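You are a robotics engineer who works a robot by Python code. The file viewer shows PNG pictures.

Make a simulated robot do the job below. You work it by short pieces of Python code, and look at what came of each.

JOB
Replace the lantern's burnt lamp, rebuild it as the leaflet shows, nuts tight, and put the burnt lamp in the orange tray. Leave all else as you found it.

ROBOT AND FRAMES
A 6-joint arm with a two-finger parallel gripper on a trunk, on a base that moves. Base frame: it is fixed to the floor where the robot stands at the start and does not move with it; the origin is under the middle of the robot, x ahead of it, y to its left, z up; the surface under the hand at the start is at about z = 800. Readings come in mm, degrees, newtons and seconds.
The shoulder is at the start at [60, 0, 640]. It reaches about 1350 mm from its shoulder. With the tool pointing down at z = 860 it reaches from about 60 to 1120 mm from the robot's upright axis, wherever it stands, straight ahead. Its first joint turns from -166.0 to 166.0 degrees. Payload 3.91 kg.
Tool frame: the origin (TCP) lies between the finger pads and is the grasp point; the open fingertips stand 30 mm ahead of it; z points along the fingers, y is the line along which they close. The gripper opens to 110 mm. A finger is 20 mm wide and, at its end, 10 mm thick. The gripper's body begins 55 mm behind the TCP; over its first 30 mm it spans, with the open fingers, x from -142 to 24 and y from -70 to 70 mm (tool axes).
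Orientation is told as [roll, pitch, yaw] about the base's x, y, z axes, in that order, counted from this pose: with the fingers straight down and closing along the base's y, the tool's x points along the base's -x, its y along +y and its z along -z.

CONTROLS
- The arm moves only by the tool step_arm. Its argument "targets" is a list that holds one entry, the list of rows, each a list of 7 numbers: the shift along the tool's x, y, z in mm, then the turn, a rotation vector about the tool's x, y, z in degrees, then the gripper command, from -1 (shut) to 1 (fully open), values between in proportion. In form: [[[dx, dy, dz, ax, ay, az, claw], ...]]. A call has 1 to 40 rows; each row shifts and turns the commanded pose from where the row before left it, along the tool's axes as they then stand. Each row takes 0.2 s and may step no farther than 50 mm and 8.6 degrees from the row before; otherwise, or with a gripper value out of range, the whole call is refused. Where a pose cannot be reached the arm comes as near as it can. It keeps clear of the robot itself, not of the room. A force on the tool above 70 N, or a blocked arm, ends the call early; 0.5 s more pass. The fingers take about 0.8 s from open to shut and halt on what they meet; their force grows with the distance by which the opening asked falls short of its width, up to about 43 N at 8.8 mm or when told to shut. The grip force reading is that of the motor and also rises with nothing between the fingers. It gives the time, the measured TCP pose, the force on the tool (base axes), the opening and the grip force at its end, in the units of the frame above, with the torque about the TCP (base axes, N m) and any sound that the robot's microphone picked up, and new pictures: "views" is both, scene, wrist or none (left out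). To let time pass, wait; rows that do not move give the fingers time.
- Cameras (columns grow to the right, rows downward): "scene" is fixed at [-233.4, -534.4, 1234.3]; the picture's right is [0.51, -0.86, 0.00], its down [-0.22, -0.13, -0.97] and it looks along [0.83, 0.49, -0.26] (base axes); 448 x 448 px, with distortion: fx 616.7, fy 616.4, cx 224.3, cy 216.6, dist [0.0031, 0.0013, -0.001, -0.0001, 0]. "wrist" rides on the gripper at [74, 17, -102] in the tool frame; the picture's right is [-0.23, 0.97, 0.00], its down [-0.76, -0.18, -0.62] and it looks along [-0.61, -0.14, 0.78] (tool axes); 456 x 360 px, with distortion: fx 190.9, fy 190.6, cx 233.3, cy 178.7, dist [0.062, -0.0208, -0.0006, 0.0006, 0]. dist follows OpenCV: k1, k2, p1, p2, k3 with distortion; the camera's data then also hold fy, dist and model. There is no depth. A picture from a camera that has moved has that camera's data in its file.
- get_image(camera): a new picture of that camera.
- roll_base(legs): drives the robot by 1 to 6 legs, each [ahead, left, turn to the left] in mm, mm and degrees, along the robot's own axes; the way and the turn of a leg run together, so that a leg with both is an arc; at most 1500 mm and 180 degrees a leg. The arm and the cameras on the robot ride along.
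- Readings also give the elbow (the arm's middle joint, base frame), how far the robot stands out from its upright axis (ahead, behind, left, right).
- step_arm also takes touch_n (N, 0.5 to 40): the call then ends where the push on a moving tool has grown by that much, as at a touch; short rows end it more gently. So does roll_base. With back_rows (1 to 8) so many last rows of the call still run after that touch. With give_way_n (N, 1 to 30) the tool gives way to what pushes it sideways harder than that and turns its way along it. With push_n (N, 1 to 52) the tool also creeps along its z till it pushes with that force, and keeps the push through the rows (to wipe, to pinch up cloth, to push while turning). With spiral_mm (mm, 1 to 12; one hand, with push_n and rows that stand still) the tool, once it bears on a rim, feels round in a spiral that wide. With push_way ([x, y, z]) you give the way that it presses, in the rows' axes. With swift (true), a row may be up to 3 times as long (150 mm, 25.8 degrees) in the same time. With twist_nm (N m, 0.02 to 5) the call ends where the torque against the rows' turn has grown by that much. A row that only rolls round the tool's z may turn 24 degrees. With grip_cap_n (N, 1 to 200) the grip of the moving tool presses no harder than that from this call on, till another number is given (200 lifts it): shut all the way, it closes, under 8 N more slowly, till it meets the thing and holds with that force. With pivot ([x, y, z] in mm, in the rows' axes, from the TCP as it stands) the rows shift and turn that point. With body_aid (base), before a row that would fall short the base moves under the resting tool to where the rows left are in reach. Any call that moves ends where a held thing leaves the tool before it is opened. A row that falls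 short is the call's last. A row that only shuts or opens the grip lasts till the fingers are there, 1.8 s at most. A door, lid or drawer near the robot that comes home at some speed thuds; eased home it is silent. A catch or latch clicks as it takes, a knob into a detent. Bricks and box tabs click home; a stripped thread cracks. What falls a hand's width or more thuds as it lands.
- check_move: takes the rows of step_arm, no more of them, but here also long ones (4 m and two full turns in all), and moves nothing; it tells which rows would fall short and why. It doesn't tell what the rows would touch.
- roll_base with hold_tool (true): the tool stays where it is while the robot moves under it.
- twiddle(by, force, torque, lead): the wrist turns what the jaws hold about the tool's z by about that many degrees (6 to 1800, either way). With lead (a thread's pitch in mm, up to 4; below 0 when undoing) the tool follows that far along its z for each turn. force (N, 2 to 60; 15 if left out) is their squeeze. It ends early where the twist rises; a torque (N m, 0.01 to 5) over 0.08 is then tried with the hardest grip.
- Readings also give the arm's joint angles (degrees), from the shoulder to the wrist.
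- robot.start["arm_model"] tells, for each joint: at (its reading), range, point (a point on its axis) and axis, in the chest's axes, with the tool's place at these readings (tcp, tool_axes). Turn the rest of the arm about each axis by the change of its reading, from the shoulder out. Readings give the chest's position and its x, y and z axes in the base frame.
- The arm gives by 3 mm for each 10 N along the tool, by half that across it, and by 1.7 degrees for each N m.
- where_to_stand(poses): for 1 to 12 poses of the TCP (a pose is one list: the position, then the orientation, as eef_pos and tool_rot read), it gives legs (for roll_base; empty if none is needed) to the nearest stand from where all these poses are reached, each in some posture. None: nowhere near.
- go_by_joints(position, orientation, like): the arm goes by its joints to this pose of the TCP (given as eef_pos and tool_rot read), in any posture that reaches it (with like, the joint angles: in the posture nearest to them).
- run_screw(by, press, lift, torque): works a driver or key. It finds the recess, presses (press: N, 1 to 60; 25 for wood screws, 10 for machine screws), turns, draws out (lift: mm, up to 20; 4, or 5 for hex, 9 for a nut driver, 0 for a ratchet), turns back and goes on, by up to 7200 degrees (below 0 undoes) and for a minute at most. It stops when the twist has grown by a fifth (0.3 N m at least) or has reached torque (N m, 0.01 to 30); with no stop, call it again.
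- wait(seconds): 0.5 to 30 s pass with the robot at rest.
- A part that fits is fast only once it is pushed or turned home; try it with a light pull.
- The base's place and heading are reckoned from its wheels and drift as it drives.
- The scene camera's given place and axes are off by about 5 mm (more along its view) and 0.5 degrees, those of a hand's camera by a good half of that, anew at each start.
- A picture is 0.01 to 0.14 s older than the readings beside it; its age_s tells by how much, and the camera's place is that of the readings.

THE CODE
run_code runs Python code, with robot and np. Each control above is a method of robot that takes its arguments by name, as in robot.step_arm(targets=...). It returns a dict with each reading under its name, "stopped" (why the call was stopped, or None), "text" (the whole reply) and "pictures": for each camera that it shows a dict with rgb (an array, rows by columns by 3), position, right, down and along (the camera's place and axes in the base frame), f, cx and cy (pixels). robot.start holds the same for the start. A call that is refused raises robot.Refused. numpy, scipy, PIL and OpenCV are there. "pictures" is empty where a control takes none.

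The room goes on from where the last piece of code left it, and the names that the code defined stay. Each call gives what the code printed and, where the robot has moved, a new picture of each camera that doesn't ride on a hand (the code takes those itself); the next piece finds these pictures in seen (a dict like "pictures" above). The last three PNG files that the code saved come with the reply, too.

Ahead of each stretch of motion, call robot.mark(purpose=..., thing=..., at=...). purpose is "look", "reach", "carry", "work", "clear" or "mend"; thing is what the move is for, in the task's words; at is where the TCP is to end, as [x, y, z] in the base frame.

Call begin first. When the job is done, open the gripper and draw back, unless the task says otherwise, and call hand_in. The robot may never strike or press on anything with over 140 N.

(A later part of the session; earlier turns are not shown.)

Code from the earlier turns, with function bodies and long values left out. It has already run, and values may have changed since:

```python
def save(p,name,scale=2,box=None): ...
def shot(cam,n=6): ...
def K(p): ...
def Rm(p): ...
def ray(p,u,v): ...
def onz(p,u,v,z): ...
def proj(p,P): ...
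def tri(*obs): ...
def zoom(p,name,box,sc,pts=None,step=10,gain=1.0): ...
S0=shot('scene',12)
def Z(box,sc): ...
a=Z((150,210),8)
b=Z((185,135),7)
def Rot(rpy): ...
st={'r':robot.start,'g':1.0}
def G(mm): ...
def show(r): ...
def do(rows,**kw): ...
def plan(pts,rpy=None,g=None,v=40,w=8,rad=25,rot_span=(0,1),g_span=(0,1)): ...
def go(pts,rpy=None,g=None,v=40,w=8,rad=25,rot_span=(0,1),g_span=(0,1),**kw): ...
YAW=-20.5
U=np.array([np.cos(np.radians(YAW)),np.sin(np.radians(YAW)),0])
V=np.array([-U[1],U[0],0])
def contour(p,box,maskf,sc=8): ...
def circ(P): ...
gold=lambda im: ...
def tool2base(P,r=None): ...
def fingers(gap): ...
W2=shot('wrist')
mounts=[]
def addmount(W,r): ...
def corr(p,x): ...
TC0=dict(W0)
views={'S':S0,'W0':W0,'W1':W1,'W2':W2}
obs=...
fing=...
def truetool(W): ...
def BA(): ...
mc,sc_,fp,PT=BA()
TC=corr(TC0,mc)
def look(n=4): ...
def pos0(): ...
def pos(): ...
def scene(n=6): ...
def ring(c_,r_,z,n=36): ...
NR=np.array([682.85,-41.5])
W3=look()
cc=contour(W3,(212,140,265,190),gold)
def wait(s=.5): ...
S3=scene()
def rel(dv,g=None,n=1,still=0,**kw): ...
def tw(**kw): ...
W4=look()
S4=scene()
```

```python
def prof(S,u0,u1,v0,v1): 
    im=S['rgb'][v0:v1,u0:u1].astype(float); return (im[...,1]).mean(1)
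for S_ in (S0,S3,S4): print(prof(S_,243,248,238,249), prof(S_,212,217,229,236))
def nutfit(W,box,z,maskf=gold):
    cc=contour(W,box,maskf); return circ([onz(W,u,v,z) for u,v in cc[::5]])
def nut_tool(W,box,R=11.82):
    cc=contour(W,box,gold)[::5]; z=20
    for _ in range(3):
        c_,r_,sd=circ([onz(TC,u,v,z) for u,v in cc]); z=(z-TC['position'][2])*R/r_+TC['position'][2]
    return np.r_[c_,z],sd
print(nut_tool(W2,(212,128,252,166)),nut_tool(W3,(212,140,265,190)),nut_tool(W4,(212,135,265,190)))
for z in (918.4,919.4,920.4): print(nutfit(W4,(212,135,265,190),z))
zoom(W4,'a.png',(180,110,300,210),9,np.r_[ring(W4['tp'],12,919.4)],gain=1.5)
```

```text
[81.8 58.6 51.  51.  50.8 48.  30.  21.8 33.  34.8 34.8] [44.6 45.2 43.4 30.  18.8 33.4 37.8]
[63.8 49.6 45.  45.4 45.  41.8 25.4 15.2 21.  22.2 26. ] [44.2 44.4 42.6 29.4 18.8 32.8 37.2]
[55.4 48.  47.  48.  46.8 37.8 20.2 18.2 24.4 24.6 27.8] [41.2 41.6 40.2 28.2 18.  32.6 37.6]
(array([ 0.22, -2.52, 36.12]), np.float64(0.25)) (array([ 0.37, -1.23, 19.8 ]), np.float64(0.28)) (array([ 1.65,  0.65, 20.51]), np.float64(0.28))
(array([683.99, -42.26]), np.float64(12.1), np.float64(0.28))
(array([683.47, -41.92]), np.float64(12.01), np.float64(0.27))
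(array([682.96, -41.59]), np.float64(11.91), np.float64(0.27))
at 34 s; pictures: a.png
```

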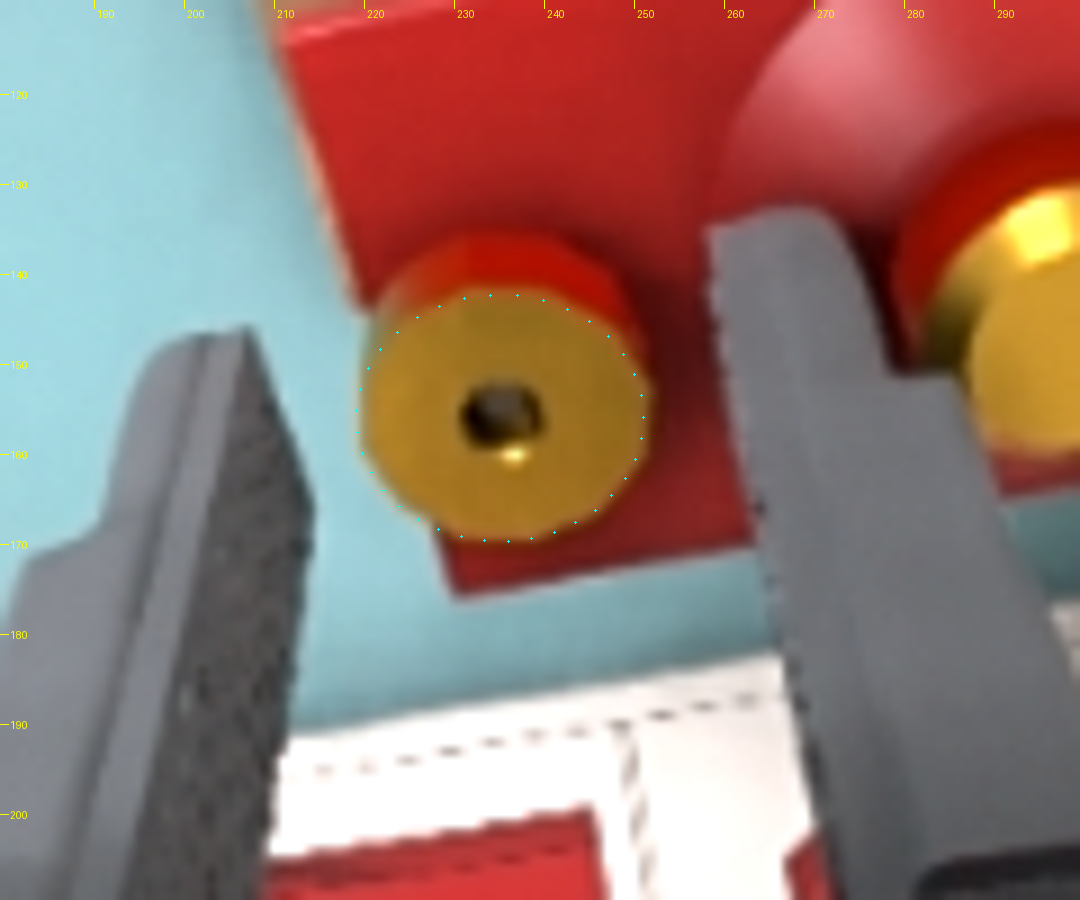

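```python
r=tw(by=-1800,force=15,lead=-1.0)
W4=look(); S4=scene()
print(nut_tool(W4,(212,130,265,195)))
zoom(S4,'c.png',(195,200,285,270),12,gain=1.6); zoom(W4,'a.png',(180,110,300,210),9,gain=1.5)
```

```text
{'clock': 92.7, 'stopped': 'it has come off its thread and is still held', 'eef_pos': [683.7, -42.5, 949.9], 'tool_rot': [0.0, 1.0, 149.4], 'contact_force': [0.2, -0.8, 0.3], 'torque': [0.01, -0.02, 0.0], 'finger_gap': 23.6, 'gripper_force': 12.0} J [3.8, 2.7, 0.0, 99.7, -0.3, 76.6, -153.1]
  > fingers rolled: -1250.0
  > strokes: 8
  > stopped: it has come off its thread and is still held
tool by cam [683.28 -41.06 951.71] read [683.7 -42.5 949.9]
(array([-2.21, -0.23, 26.3 ]), np.float64(2.04))
at 93 s; pictures: scene, c.png, a.png
```

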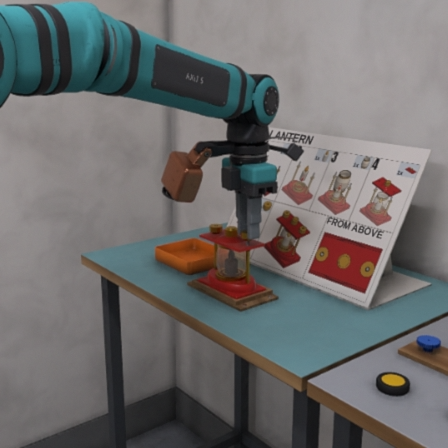

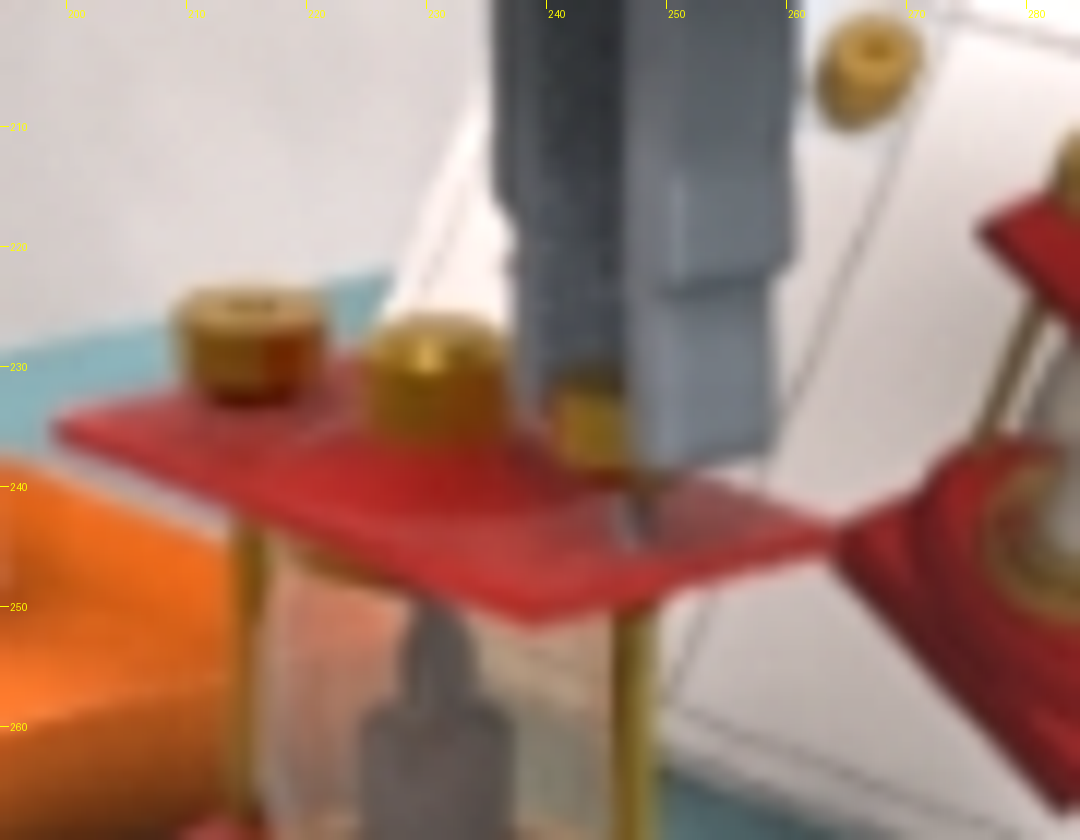

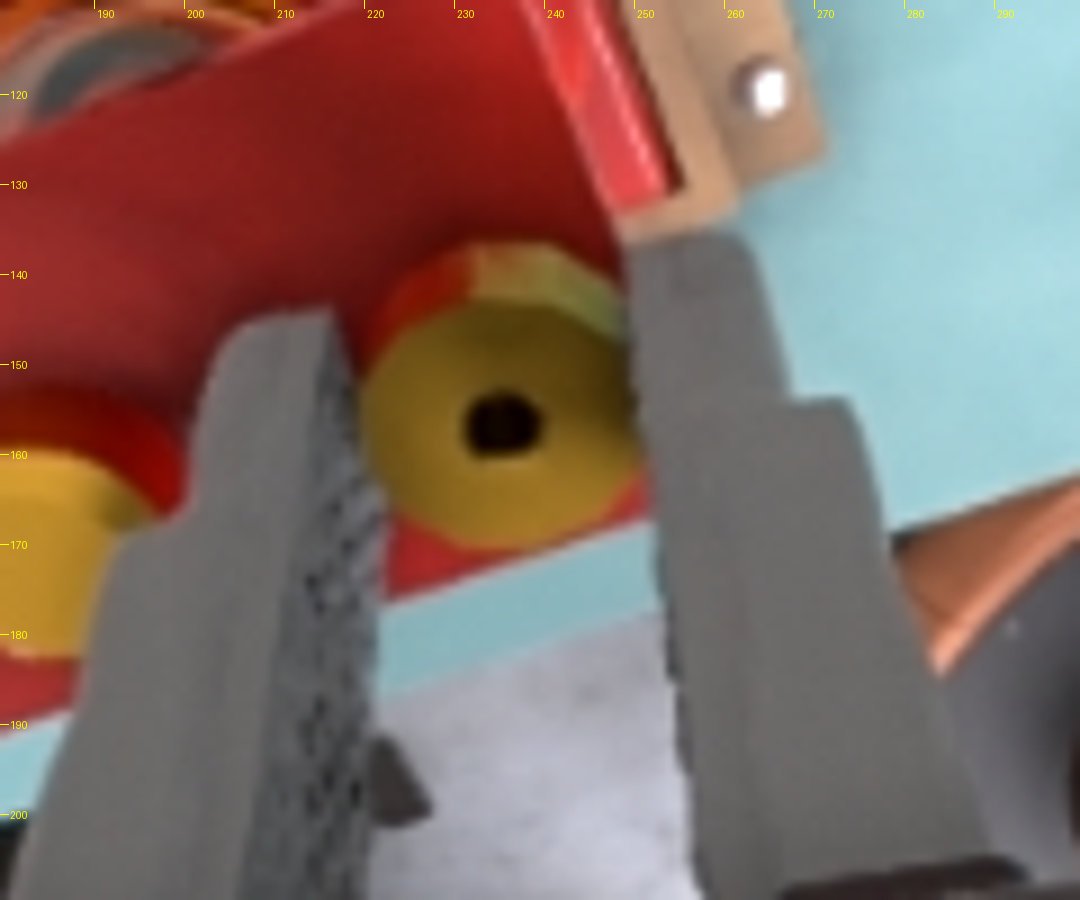

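```python
r4=st['r']; W4h=W4
save(W4,'w.png',2.5); zoom(W4,'a.png',(80,70,300,220),5,gain=1.5)
print(st['g'])
```

```text
-0.5709090909090908
at 93 s; pictures: w.png, a.png
```

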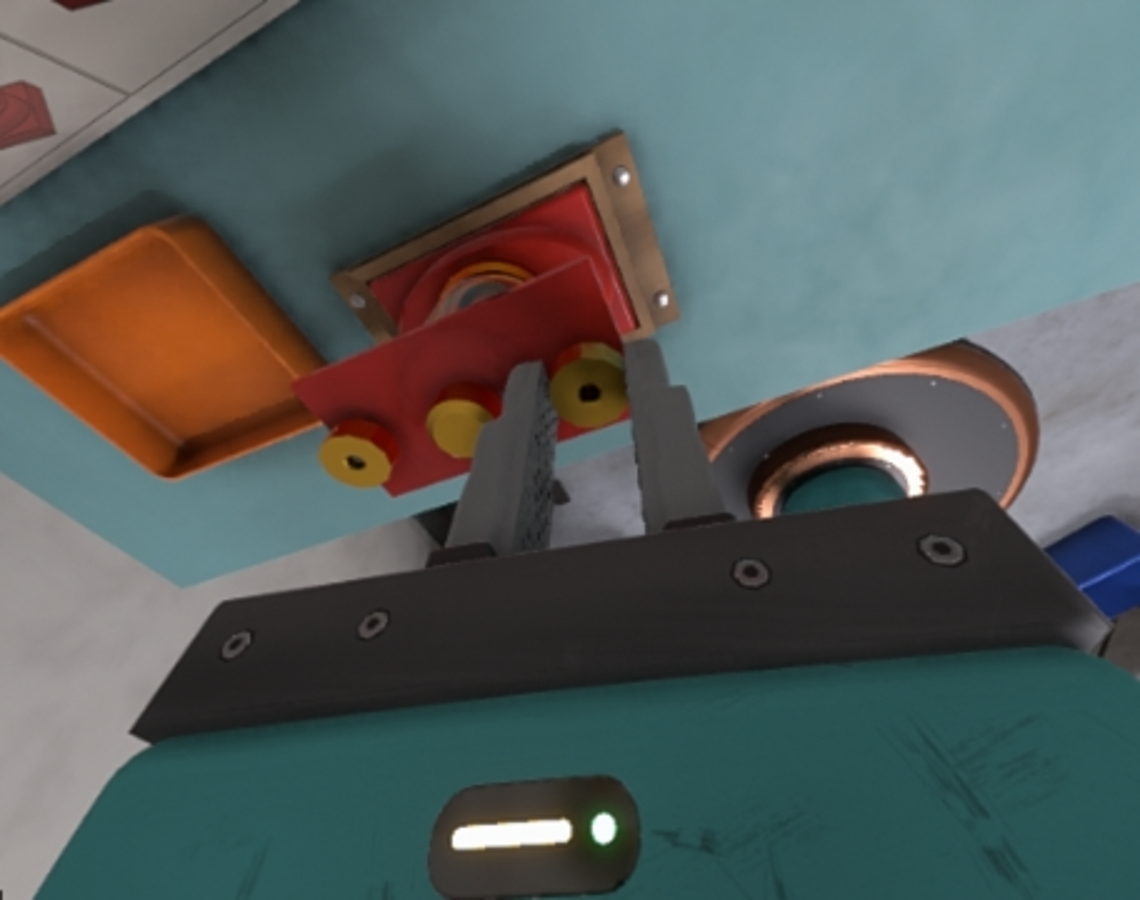

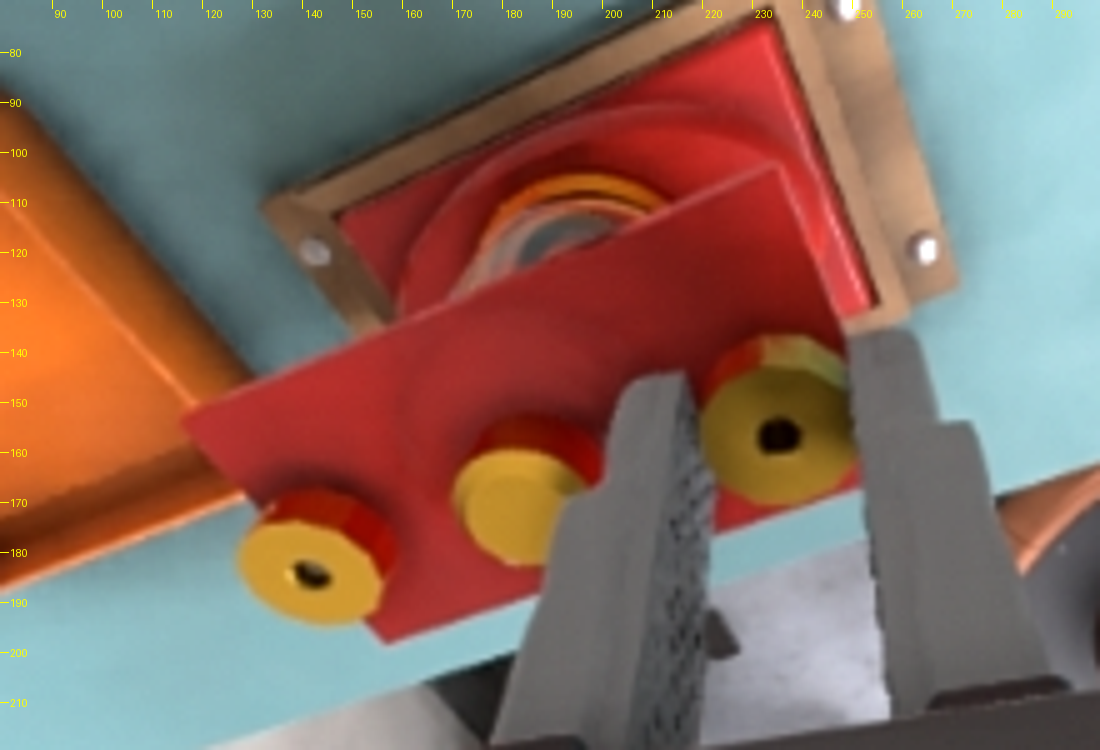

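```python
f=Z((80,70),5); views['W4']=W4['raw']
for n,q in {'nutL':(311,573),'knob':(517,514),'roofFR':(777,163),'roofFL':(180,418),'roofNL':(385,645),'scrNR':(923,248),'boardNR':(960,286),'inNR':(880,305)}.items(): obs[n]['W4']=f(*q)
obs['scrFR']={'S':a(960,693),'W0':b(100,299),'W4':(248.2,70.3)}
obs['boardFR']={'S':a(1027,698),'W0':b(79,335),'W4':(248.5,51.8)}
fing+= [(23.6,-1,1,(216.3,143.4)),(23.6,1,1,(248.3,136.8))]
mc,sc_,fp,PT=BA(); TC=corr(TC0,mc); print(TC['position'], np.mean([m[0] for m in mounts],0))
C=np.r_[(PT['nutR'][:2]+PT['nutL'][:2])/2,0]; print(C,np.degrees(np.arctan2(*(PT['nutL']-PT['nutR'])[:2])))
def L(u,v,z): return C+U*u+V*v+np.array([0,0,z])
PNR=L(-55,-150,0)
robot.mark(purpose='carry',thing='right nut',at=[*PNR[:2],836])
st['g']=-1; p=pos()
go([p+[0,0,32],[*PNR[:2],975],[*PNR[:2],848]],[0,0,159.5-20],rot_span=(.15,.8),rad=18,grip_cap_n=20)
W5=look(); S5=scene(); zoom(S5,'c.png',(200,220,340,360),7,gain=1.4); save(W5,'w.png',2)
```

```text
cost 32.68144685451236 197 mount [-0.82 -2.1   1.56  0.02  0.2   0.18] scene [ 1.81 -0.98  2.69  0.03  0.11 -0.08] fp [  9.76   0.54  30.05  22.23 -63.02  46.37  25.46]
[[-0.06  0.08 -0.17  0.    0.03 -0.1 ]
 [ 0.08 -0.06  0.19  0.   -0.07  0.02]
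 [ 0.16  0.13 -0.12  0.02  0.02  0.01]
 [ 0.35 -0.45  0.24 -0.05 -0.04  0.02]]
nutR [682.97 -41.5  918.31]
nutL [715.55  44.02 917.86]
knob [700.06   1.47 924.17]
roofNR [652.   -42.58 901.64]
roofNL [692.17  65.69 902.45]
roofFR [706.61 -63.3  902.46]
roofFL [747.76  45.04 901.99]
boardNR [629.75 -57.52 803.51]
boardNL [685.94  91.18 804.09]
scrNR [644.59 -56.55 805.93]
scrNL [696.15  79.09 808.97]
inNR [644.11 -40.8  814.5 ]
inNL [687.42  70.87 807.22]
leafL [893.64 150.73 802.87]
blue [ 633.75 -370.96  823.18]
scrFR [701.   -77.83 806.16]
boardFR [713.28 -89.05 803.58]
[ 74.54  16.75 -99.88] [  73.45   17.95 -102.88]
[699.26   1.26   0.  ] 20.85232942523973
{'clock': 94.9, 'stopped': None, 'eef_pos': [592.8, -121.7, 845.7], 'tool_rot': [-0.2, -0.2, 139.4], 'contact_force': [0.0, 0.1, 0.0], 'torque': [0.0, 0.0, -0.01], 'finger_gap': 23.5, 'gripper_force': 16.4} J [13.0, -2.0, 0.0, 116.0, 0.3, 65.8, -152.6]
  > joints allow a turn about the tool's z of: [320.0, -20.0]
tool by cam [ 592.87 -121.06  846.56] read [ 592.8 -121.7  845.7]
at 95 s; pictures: scene, c.png, w.png
```

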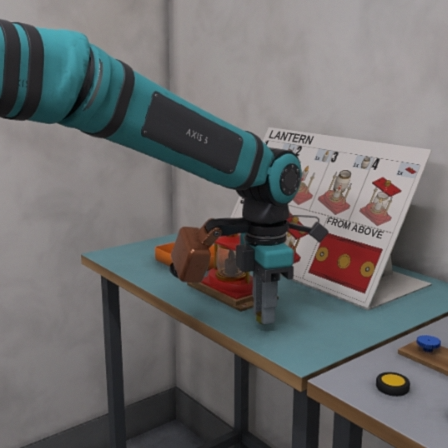

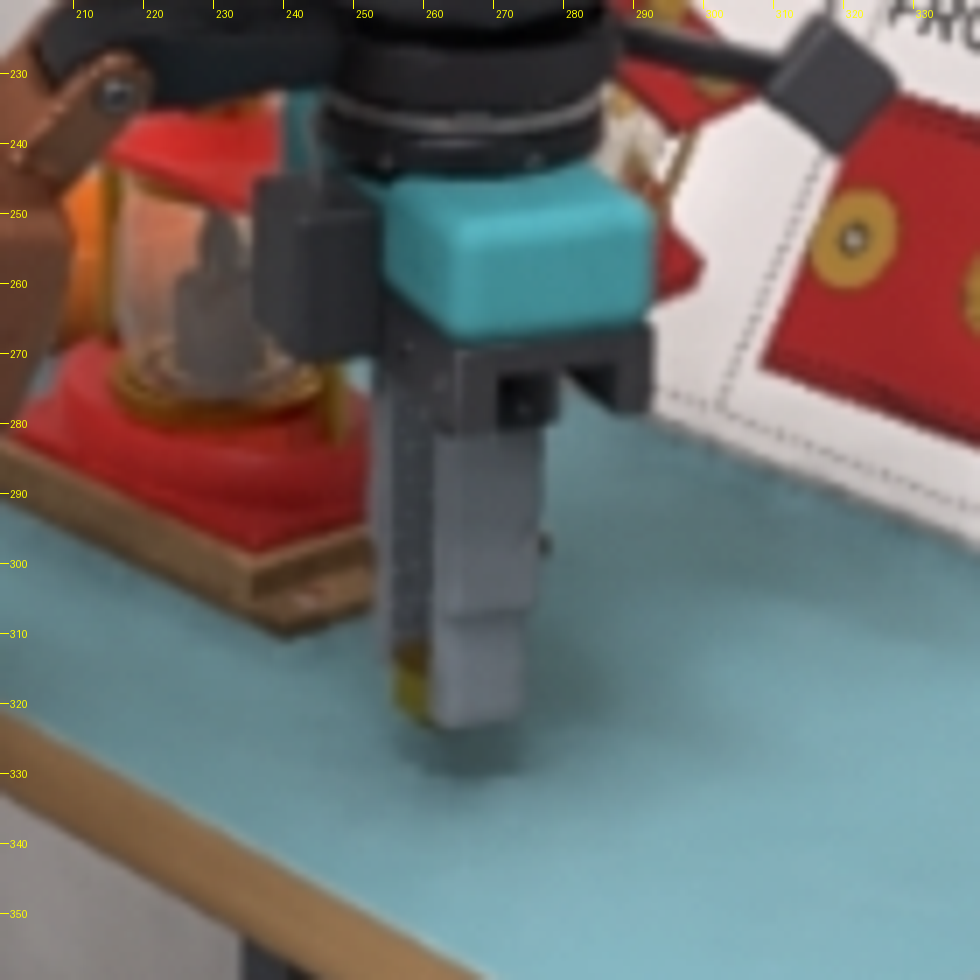

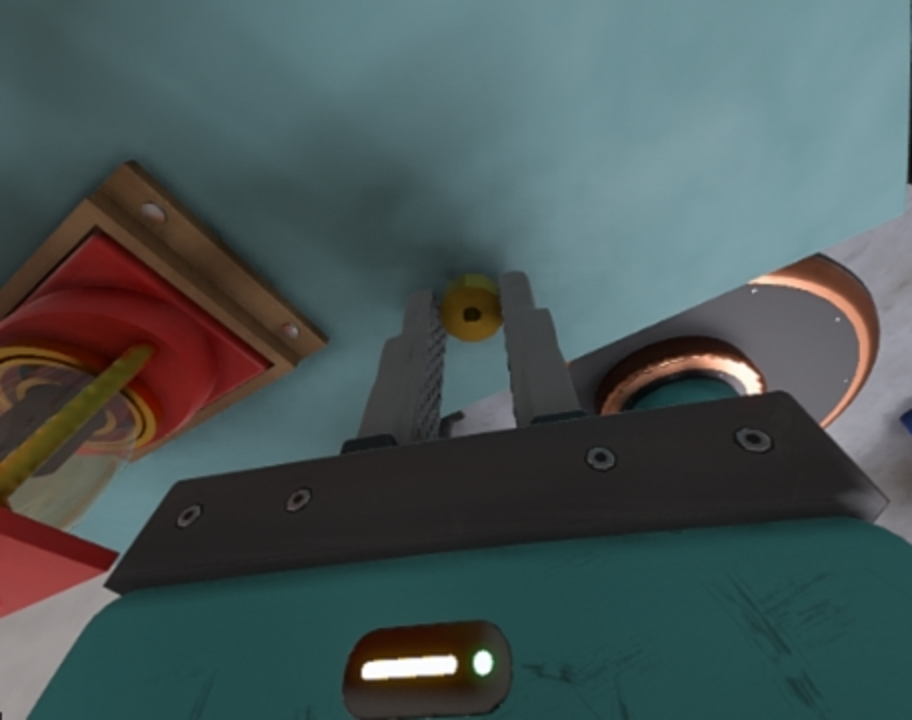

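```python
def down(dist,step=2.5,touch=3,**kw):
    n=int(np.ceil(dist/step)); return rel([0,0,-dist],n=n,touch_n=touch,**kw)
r=down(18)
assert r['stopped']
setR=(pos0(),pos(),r['tool_rot']); print(setR)
robot.mark(purpose='clear',thing='right nut',at=[*PNR[:2],900])
do([[0,0,0,0,0,0,G(36)]])
W6=look(); zoom(W6,'a.png',(180,110,300,210),8,ring(W6['tp'],12,815),gain=1.5); print(nut_tool(W6,(212,130,265,195)))
```

```text
{'clock': 96.7, 'stopped': "stopped in row 6: the force on the tool changed by as much as was asked; the commanded pose now lies on the row's line, as far along as the tool got", 'eef_pos': [594.1, -120.8, 837.5], 'tool_rot': [-0.2, -0.2, 139.4], 'contact_force': [0.9, 0.7, 1.7], 'torque': [-0.01, -0.02, 0.0], 'finger_gap': 23.5, 'gripper_force': 16.8} J [12.9, -1.6, 0.0, 116.6, 0.3, 64.8, -152.5]
  > joints allow a turn about the tool's z of: [320.0, -20.0]
  > stopped in row 6: the force on the tool changed by as much as was asked; the commanded pose now lies on the row's line, as far along as the tool got
(array([ 594.1, -120.8,  837.5]), array([ 594.04, -119.66,  838.07]), [-0.2, -0.2, 139.4])
{'clock': 97.2, 'stopped': None, 'eef_pos': [594.4, -120.3, 837.2], 'tool_rot': [-0.2, -0.3, 139.4], 'contact_force': [-0.1, 0.1, -0.3], 'torque': [-0.01, 0.02, 0.01], 'finger_gap': 35.8, 'gripper_force': 0.0} J [12.9, -1.6, 0.0, 116.6, 0.3, 64.9, -152.5]
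  > mean force: [-0.06, 0.0, 0.42]
  > joints allow a turn about the tool's z of: [320.0, -20.0]
tool by cam [ 594.22 -119.22  837.86] read [ 594.4 -120.3  837.2]
(array([-1.7 ,  0.51, 24.74]), np.float64(0.34))
at 97 s; pictures: scene, a.png
```

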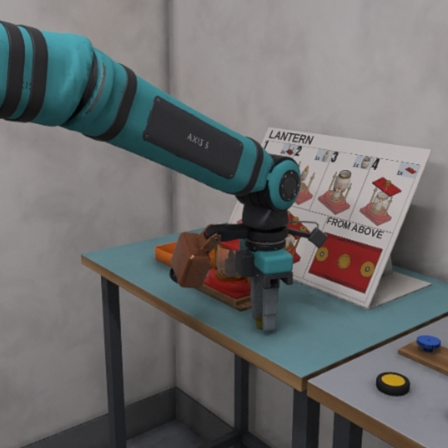

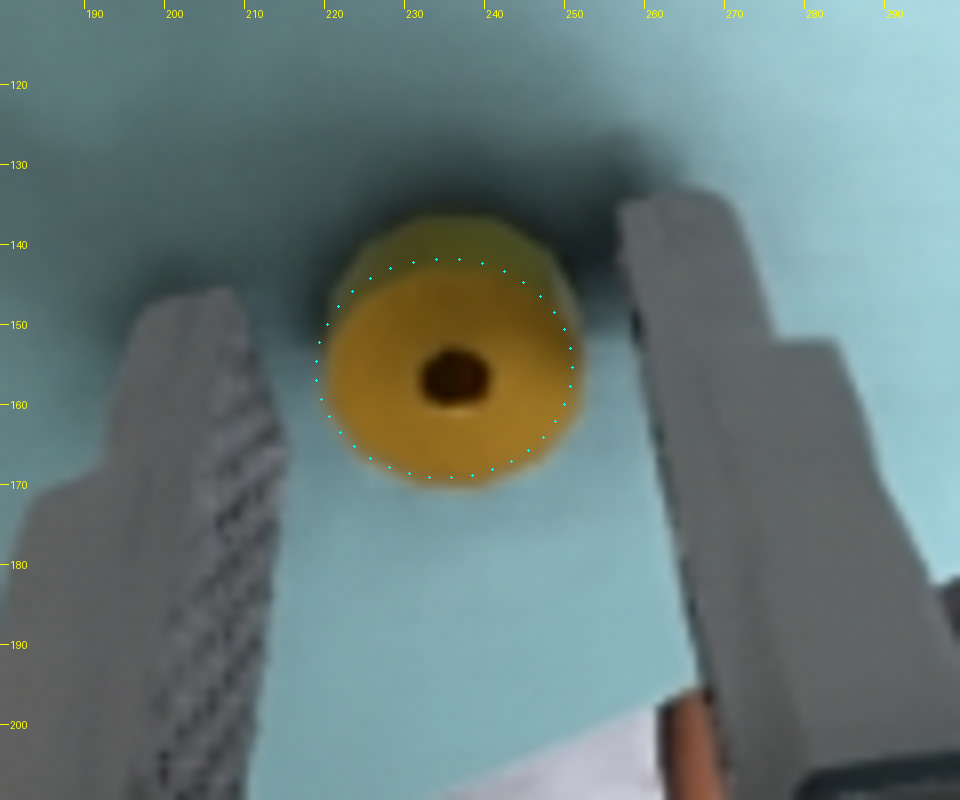

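```python
NL=PT['nutL'][:2];NR=PT['nutR'][:2]
robot.mark(purpose='reach',thing='left nut',at=[*NL,940])
p=pos()
go([[p[0],p[1],985],[*NL,985],[*NL,955]],[0,0,YAW],g=G(33.5),rot_span=(.16,.93),rad=45)
W7=look(); S7=scene()
gold2=lambda im:(im[...,1]-im[...,2]>30)&(im[...,0]>im[...,1])&(im[...,1]>.55*im[...,0])
print(nutfit(W7,(212,125,258,168),918.2,gold2))
zoom(W7,'a.png',(180,110,300,210),8,ring(W7['tp'],12,918.2),gain=1.5); save(W7,'w.png',2);zoom(S7,'c.png',(195,200,285,270),12,gain=1.6)
```

```text
{'clock': 103.3, 'stopped': None, 'eef_pos': [716.8, 44.0, 954.6], 'tool_rot': [-0.4, 0.0, -20.3], 'contact_force': [0.5, 0.0, 0.3], 'torque': [0.0, 0.02, 0.01], 'finger_gap': 32.3, 'gripper_force': 0.0} J [-4.0, 6.1, 0.0, 95.2, -0.3, 78.7, 24.3]
  > joints allow a turn about the tool's z of: [140.0, -190.0]
tool by cam [717.5   45.29 954.86] read [716.8  44.  954.6]
(array([716.96,  44.58]), np.float64(12.04), np.float64(0.47))
at 103 s; pictures: scene, a.png, w.png, c.png
```

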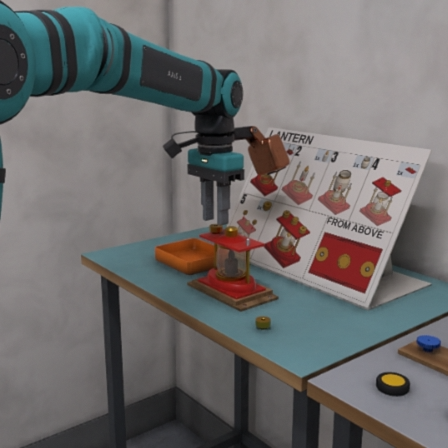

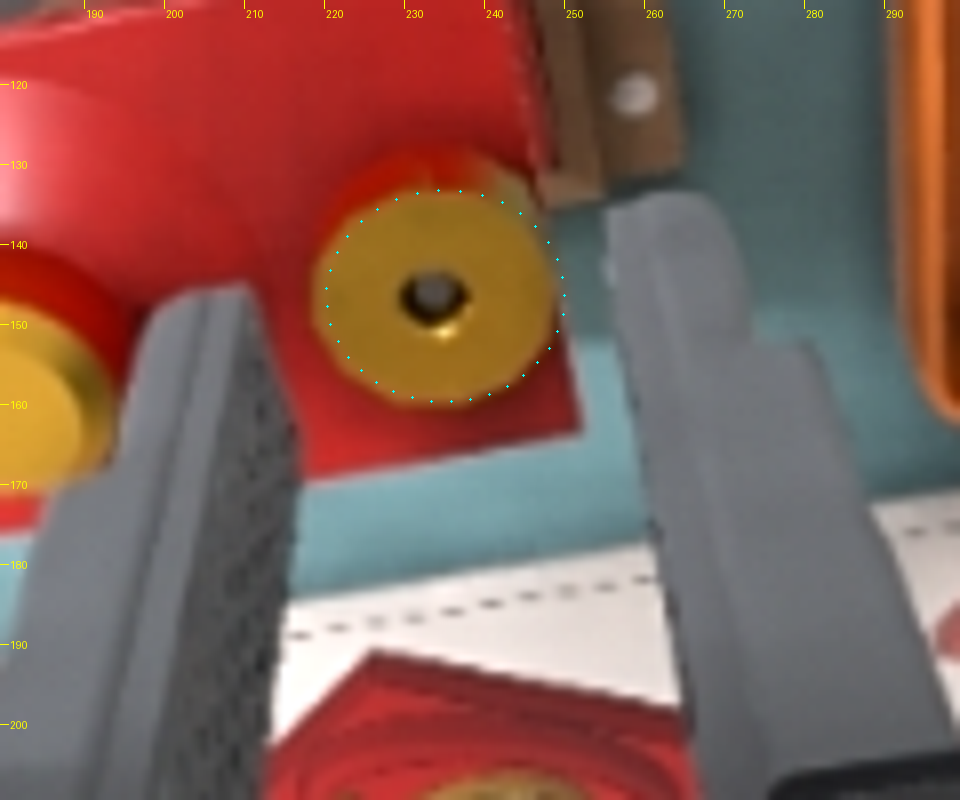

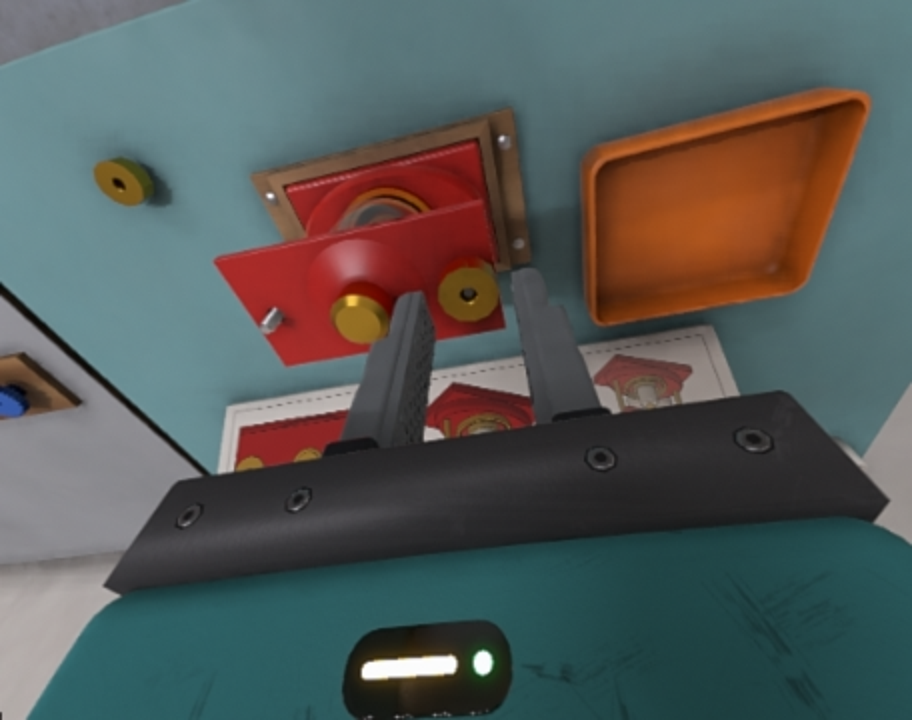

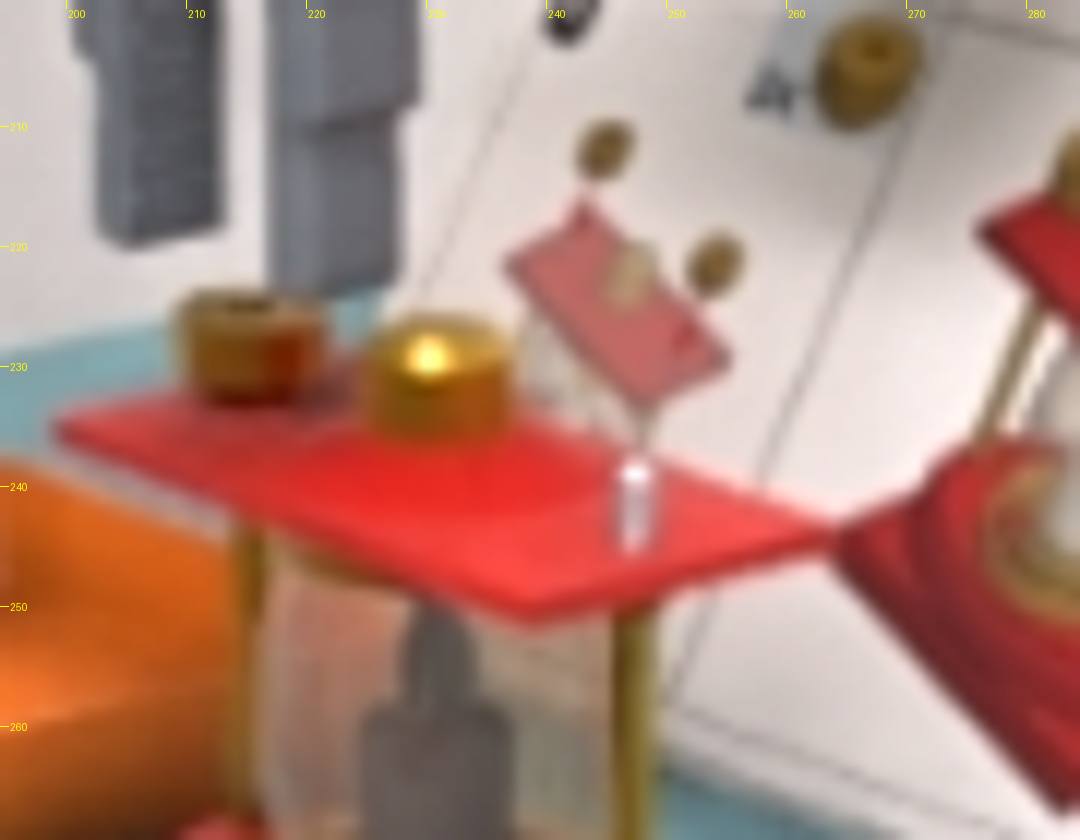

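```python
go([[716.7,44.5,940.5]],[0,0,YAW],v=8)
W8=look(); q=nutfit(W8,(212,135,258,178),918.2,gold2); print(q)
assert np.linalg.norm(q[0]-W8['tp'][:2])<1.6
robot.mark(purpose='work',thing='left nut',at=[*NL,950])
r=tw(by=-1800,force=20,torque=0.8,lead=-1.2)
W9=look(); S9=scene()
zoom(S9,'c.png',(195,200,285,270),12,gain=1.6); save(W9,'w.png',2.5)
```

```text
{'clock': 104.2, 'stopped': None, 'eef_pos': [714.1, 42.9, 942.9], 'tool_rot': [0.0, -0.2, -20.8], 'contact_force': [-0.1, -0.5, -0.1], 'torque': [-0.02, 0.02, 0.0], 'finger_gap': 32.3, 'gripper_force': 0.1} J [-3.8, 6.0, 0.0, 96.8, -0.1, 76.9, 24.6]
  > joints allow a turn about the tool's z of: [140.0, -190.0]
tool by cam [715.49  42.63 941.88] read [714.1  42.9 942.9]
(array([716.55,  43.55]), np.float64(12.06), np.float64(0.49))
{'clock': 167.8, 'stopped': None, 'eef_pos': [714.8, 43.1, 947.6], 'tool_rot': [0.1, 0.5, 149.1], 'contact_force': [-0.2, 0.3, 0.6], 'torque': [-0.01, -0.03, -0.03], 'finger_gap': 37.8, 'gripper_force': 0.0} J [-3.9, 5.9, 0.0, 96.2, -0.3, 77.4, -145.2]
  > mean force: [-0.2, -0.75, -0.94]
  > fingers rolled: -1430.0
  > strokes: 9
tool by cam [714.13  43.73 948.18] read [714.8  43.1 947.6]
at 168 s; pictures: scene, c.png, w.png
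```

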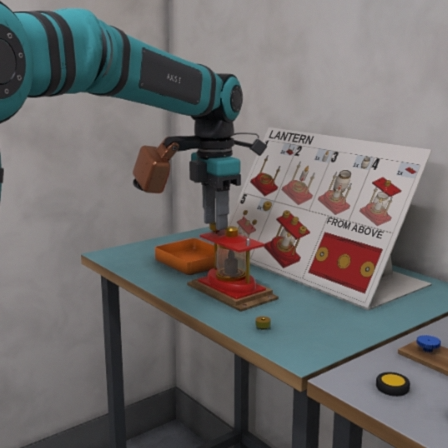

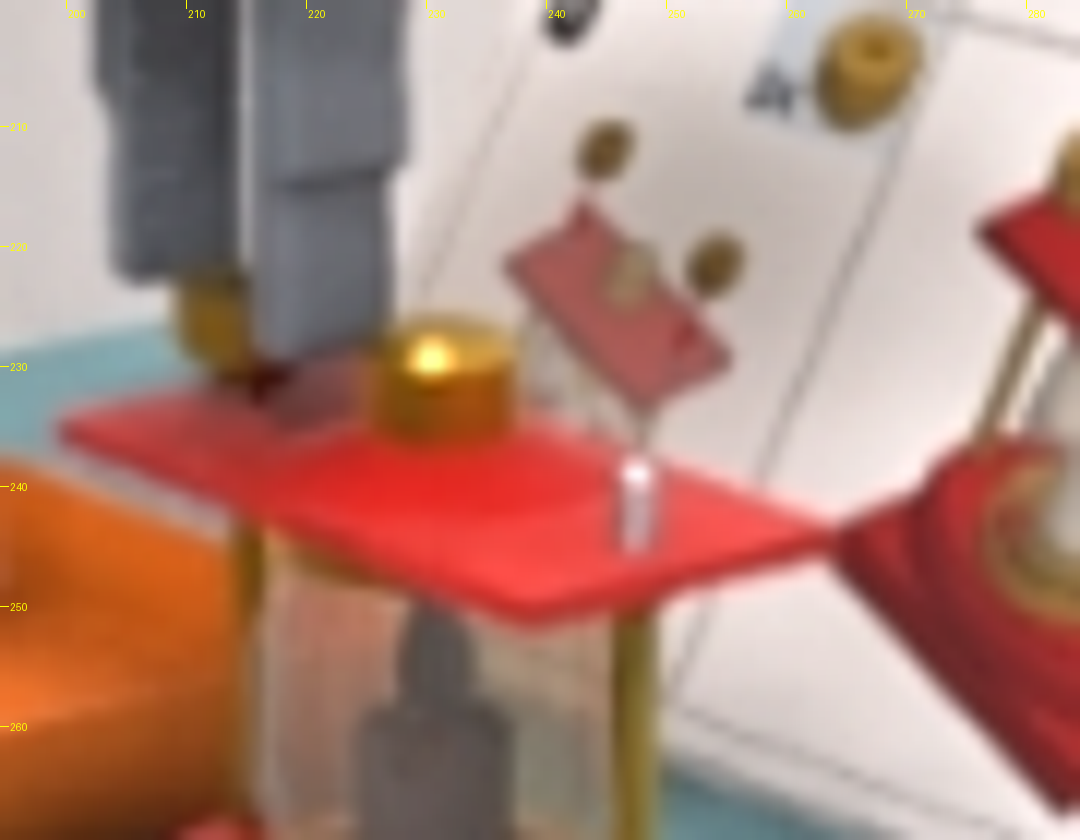

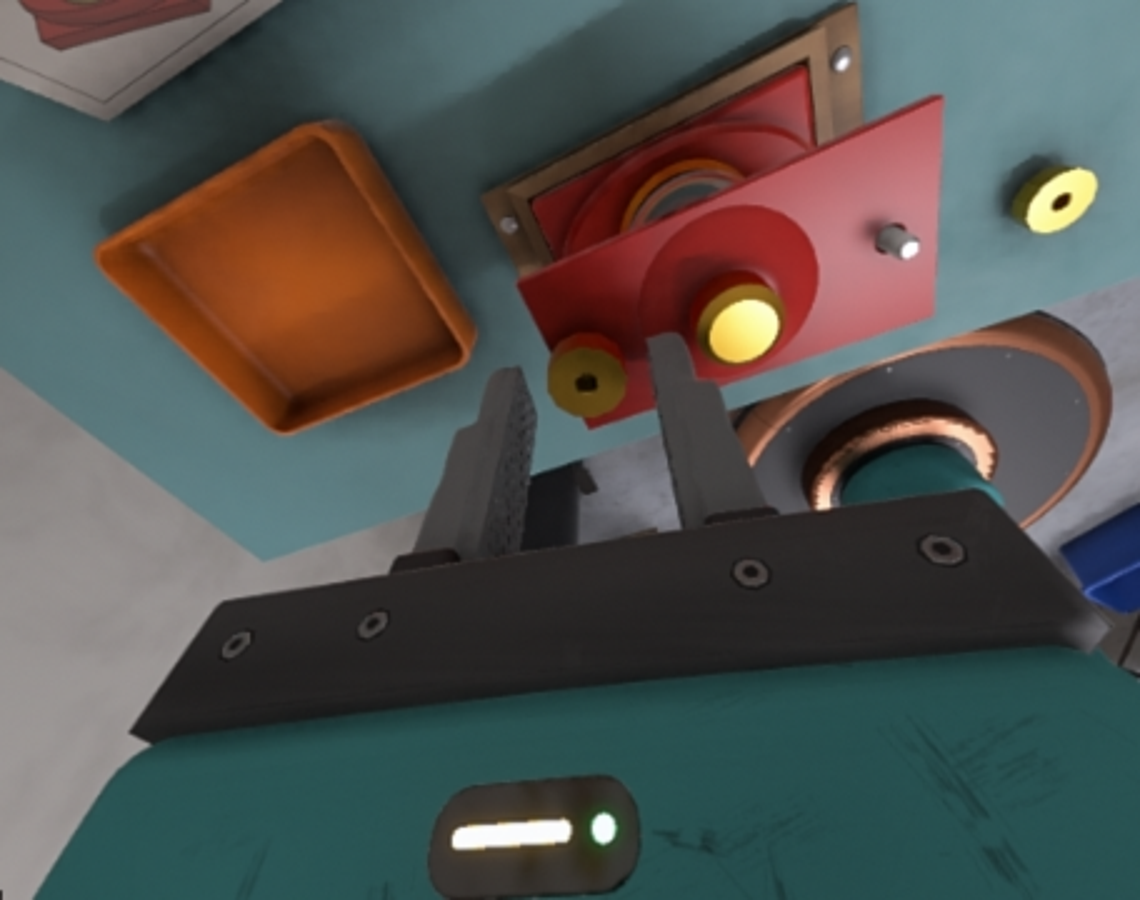

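```python
print(nutfit(W9,(212,135,258,178),922.2,lambda im:(im[...,1]-im[...,2]>22)&(im[...,1]>.6*im[...,0])&(im[...,0]>im[...,1])))
rel([.7,.3,-4],n=2)
r=tw(by=-720,force=15,lead=-1.0)
W9b=look(); S9=scene()
zoom(S9,'c.png',(195,200,285,270),12,gain=1.6); save(W9b,'w.png',2.5)
```

```text
(array([715.44,  43.67]), np.float64(11.67), np.float64(0.29))
{'clock': 168.5, 'stopped': None, 'eef_pos': [715.9, 44.3, 943.7], 'tool_rot': [0.1, 0.4, 149.1], 'contact_force': [0.2, 0.6, -0.3], 'torque': [0.01, 0.0, -0.01], 'finger_gap': 37.8, 'gripper_force': 0.1} J [-4.0, 5.9, 0.0, 96.6, -0.3, 77.0, -145.1]
  > joints allow a turn about the tool's z of: [310.0, -20.0]
{'clock': 181.1, 'stopped': 'it has come off its thread and is still held', 'eef_pos': [716.1, 42.7, 948.2], 'tool_rot': [0.1, 0.1, 149.2], 'contact_force': [-0.2, 0.6, -0.5], 'torque': [0.01, 0.0, 0.0], 'finger_gap': 23.4, 'gripper_force': 12.3} J [-3.8, 6.1, 0.0, 95.9, -0.2, 77.7, -145.3]
  > fingers rolled: -180.0
  > strokes: 2
  > stopped: it has come off its thread and is still held
tool by cam [716.32  43.12 950.01] read [716.1  42.7 948.2]
at 181 s; pictures: scene, c.png, w.png
```

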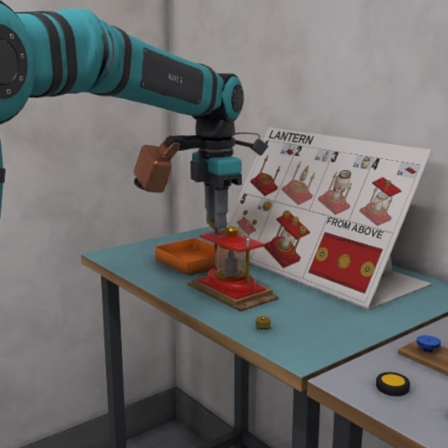

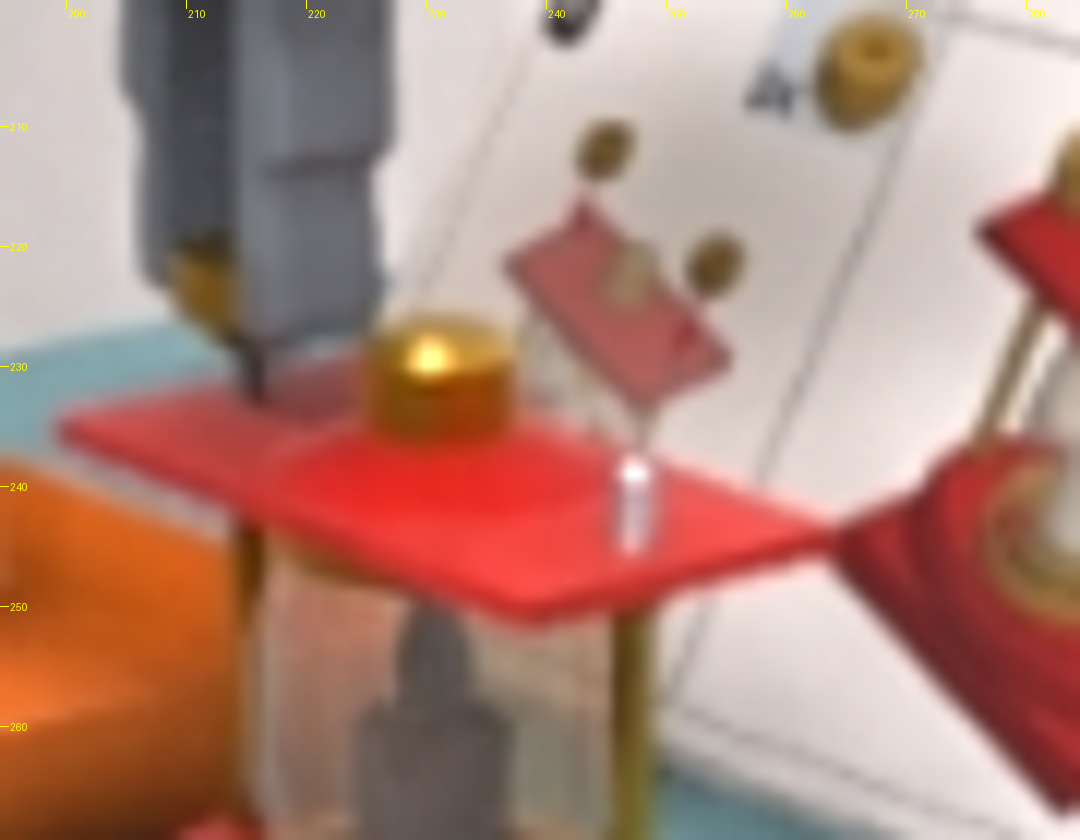

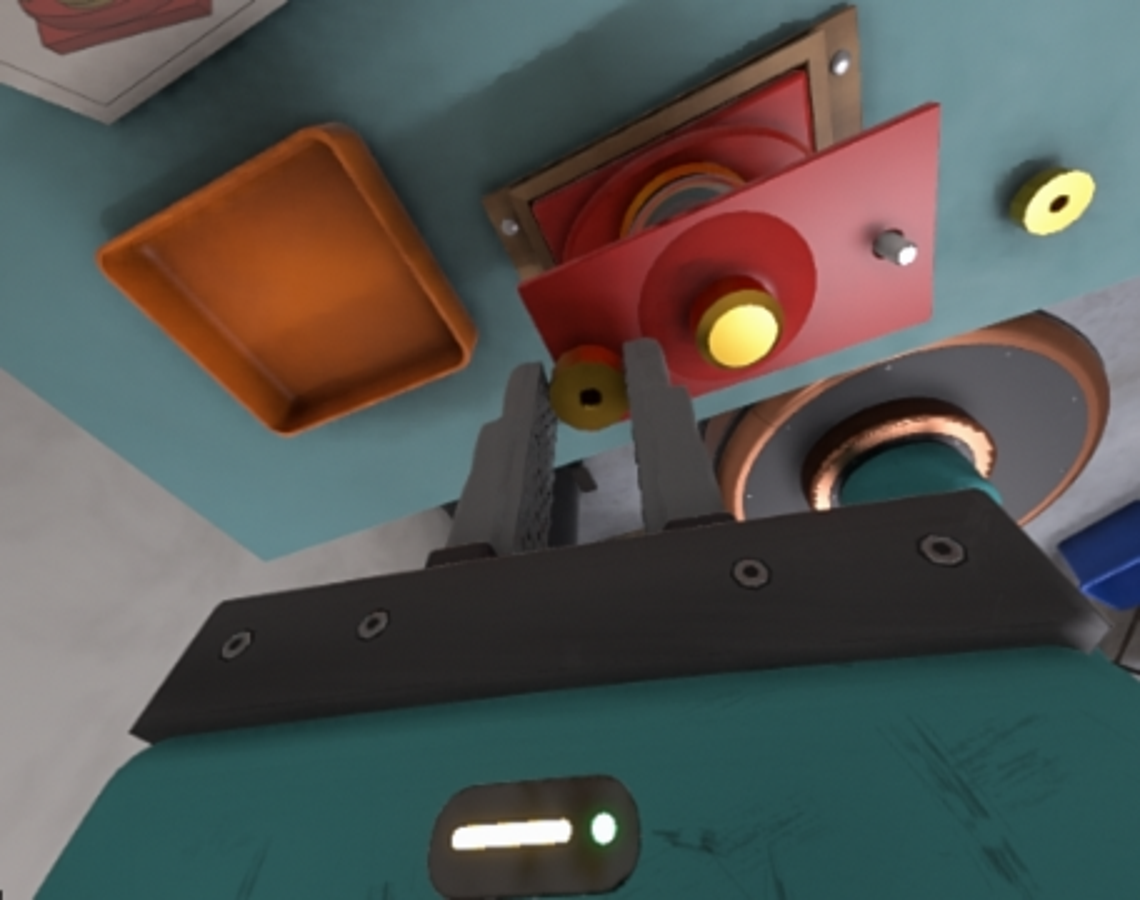

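```python
PNL=L(-62,160,0)
robot.mark(purpose='carry',thing='left nut',at=[*PNL[:2],836])
st['g']=-1; p=pos()
go([p+[0,0,35],[*PNL[:2],980],[*PNL[:2],845]],[0,0,69.5],rot_span=(.1,.7),rad=20,grip_cap_n=20)
r=down(16)
assert r['stopped']
setL=(pos0(),pos(),r['tool_rot']); print(setL)
robot.mark(purpose='clear',thing='left nut',at=[*PNL[:2],900])
do([[0,0,0,0,0,0,G(36)]])
W10=look(); save(W10,'w.png',2.5); zoom(W10,'a.png',(180,110,300,210),8,ring(W10['tp'],12,816.5),gain=1.5)
```

```text
{'clock': 185.9, 'stopped': None, 'eef_pos': [697.3, 174.0, 843.0], 'tool_rot': [-0.1, 0.2, 69.7], 'contact_force': [0.1, 0.4, -0.1], 'torque': [0.0, 0.06, 0.01], 'finger_gap': 23.3, 'gripper_force': 16.9} J [-15.3, 8.5, 0.0, 104.2, -0.3, 67.2, -54.3]
  > joints allow a turn about the tool's z of: [220.0, -110.0]
{'clock': 187.5, 'stopped': "stopped in row 5: the force on the tool changed by as much as was asked; the commanded pose now lies on the row's line, as far along as the tool got", 'eef_pos': [698.2, 173.3, 834.6], 'tool_rot': [-0.1, 0.3, 69.7], 'contact_force': [-0.5, -1.2, 1.9], 'torque': [0.01, 0.04, -0.01], 'finger_gap': 23.3, 'gripper_force': 16.8} J [-15.2, 8.9, 0.0, 104.6, -0.3, 66.4, -54.4]
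  > joints allow a turn about the tool's z of: [220.0, -110.0]
  > stopped in row 5: the force on the tool changed by as much as was asked; the commanded pose now lies on the row's line, as far along as the tool got
(array([698.2, 173.3, 834.6]), array([698.04, 173.4 , 834.24]), [-0.1, 0.3, 69.7])
{'clock': 188.1, 'stopped': None, 'eef_pos': [696.9, 172.7, 834.8], 'tool_rot': [-0.3, 0.0, 69.8], 'contact_force': [-0.2, -0.3, 0.4], 'torque': [0.0, -0.01, 0.0], 'finger_gap': 35.4, 'gripper_force': 0.1} J [-15.2, 8.6, 0.0, 104.9, -0.2, 65.9, -54.5]
  > mean force: [-0.11, 0.09, 0.14]
  > joints allow a turn about the tool's z of: [220.0, -110.0]
tool by cam [697.12 174.35 836.12] read [696.9 172.7 834.8]
at 188 s; pictures: scene, w.png, a.png
```

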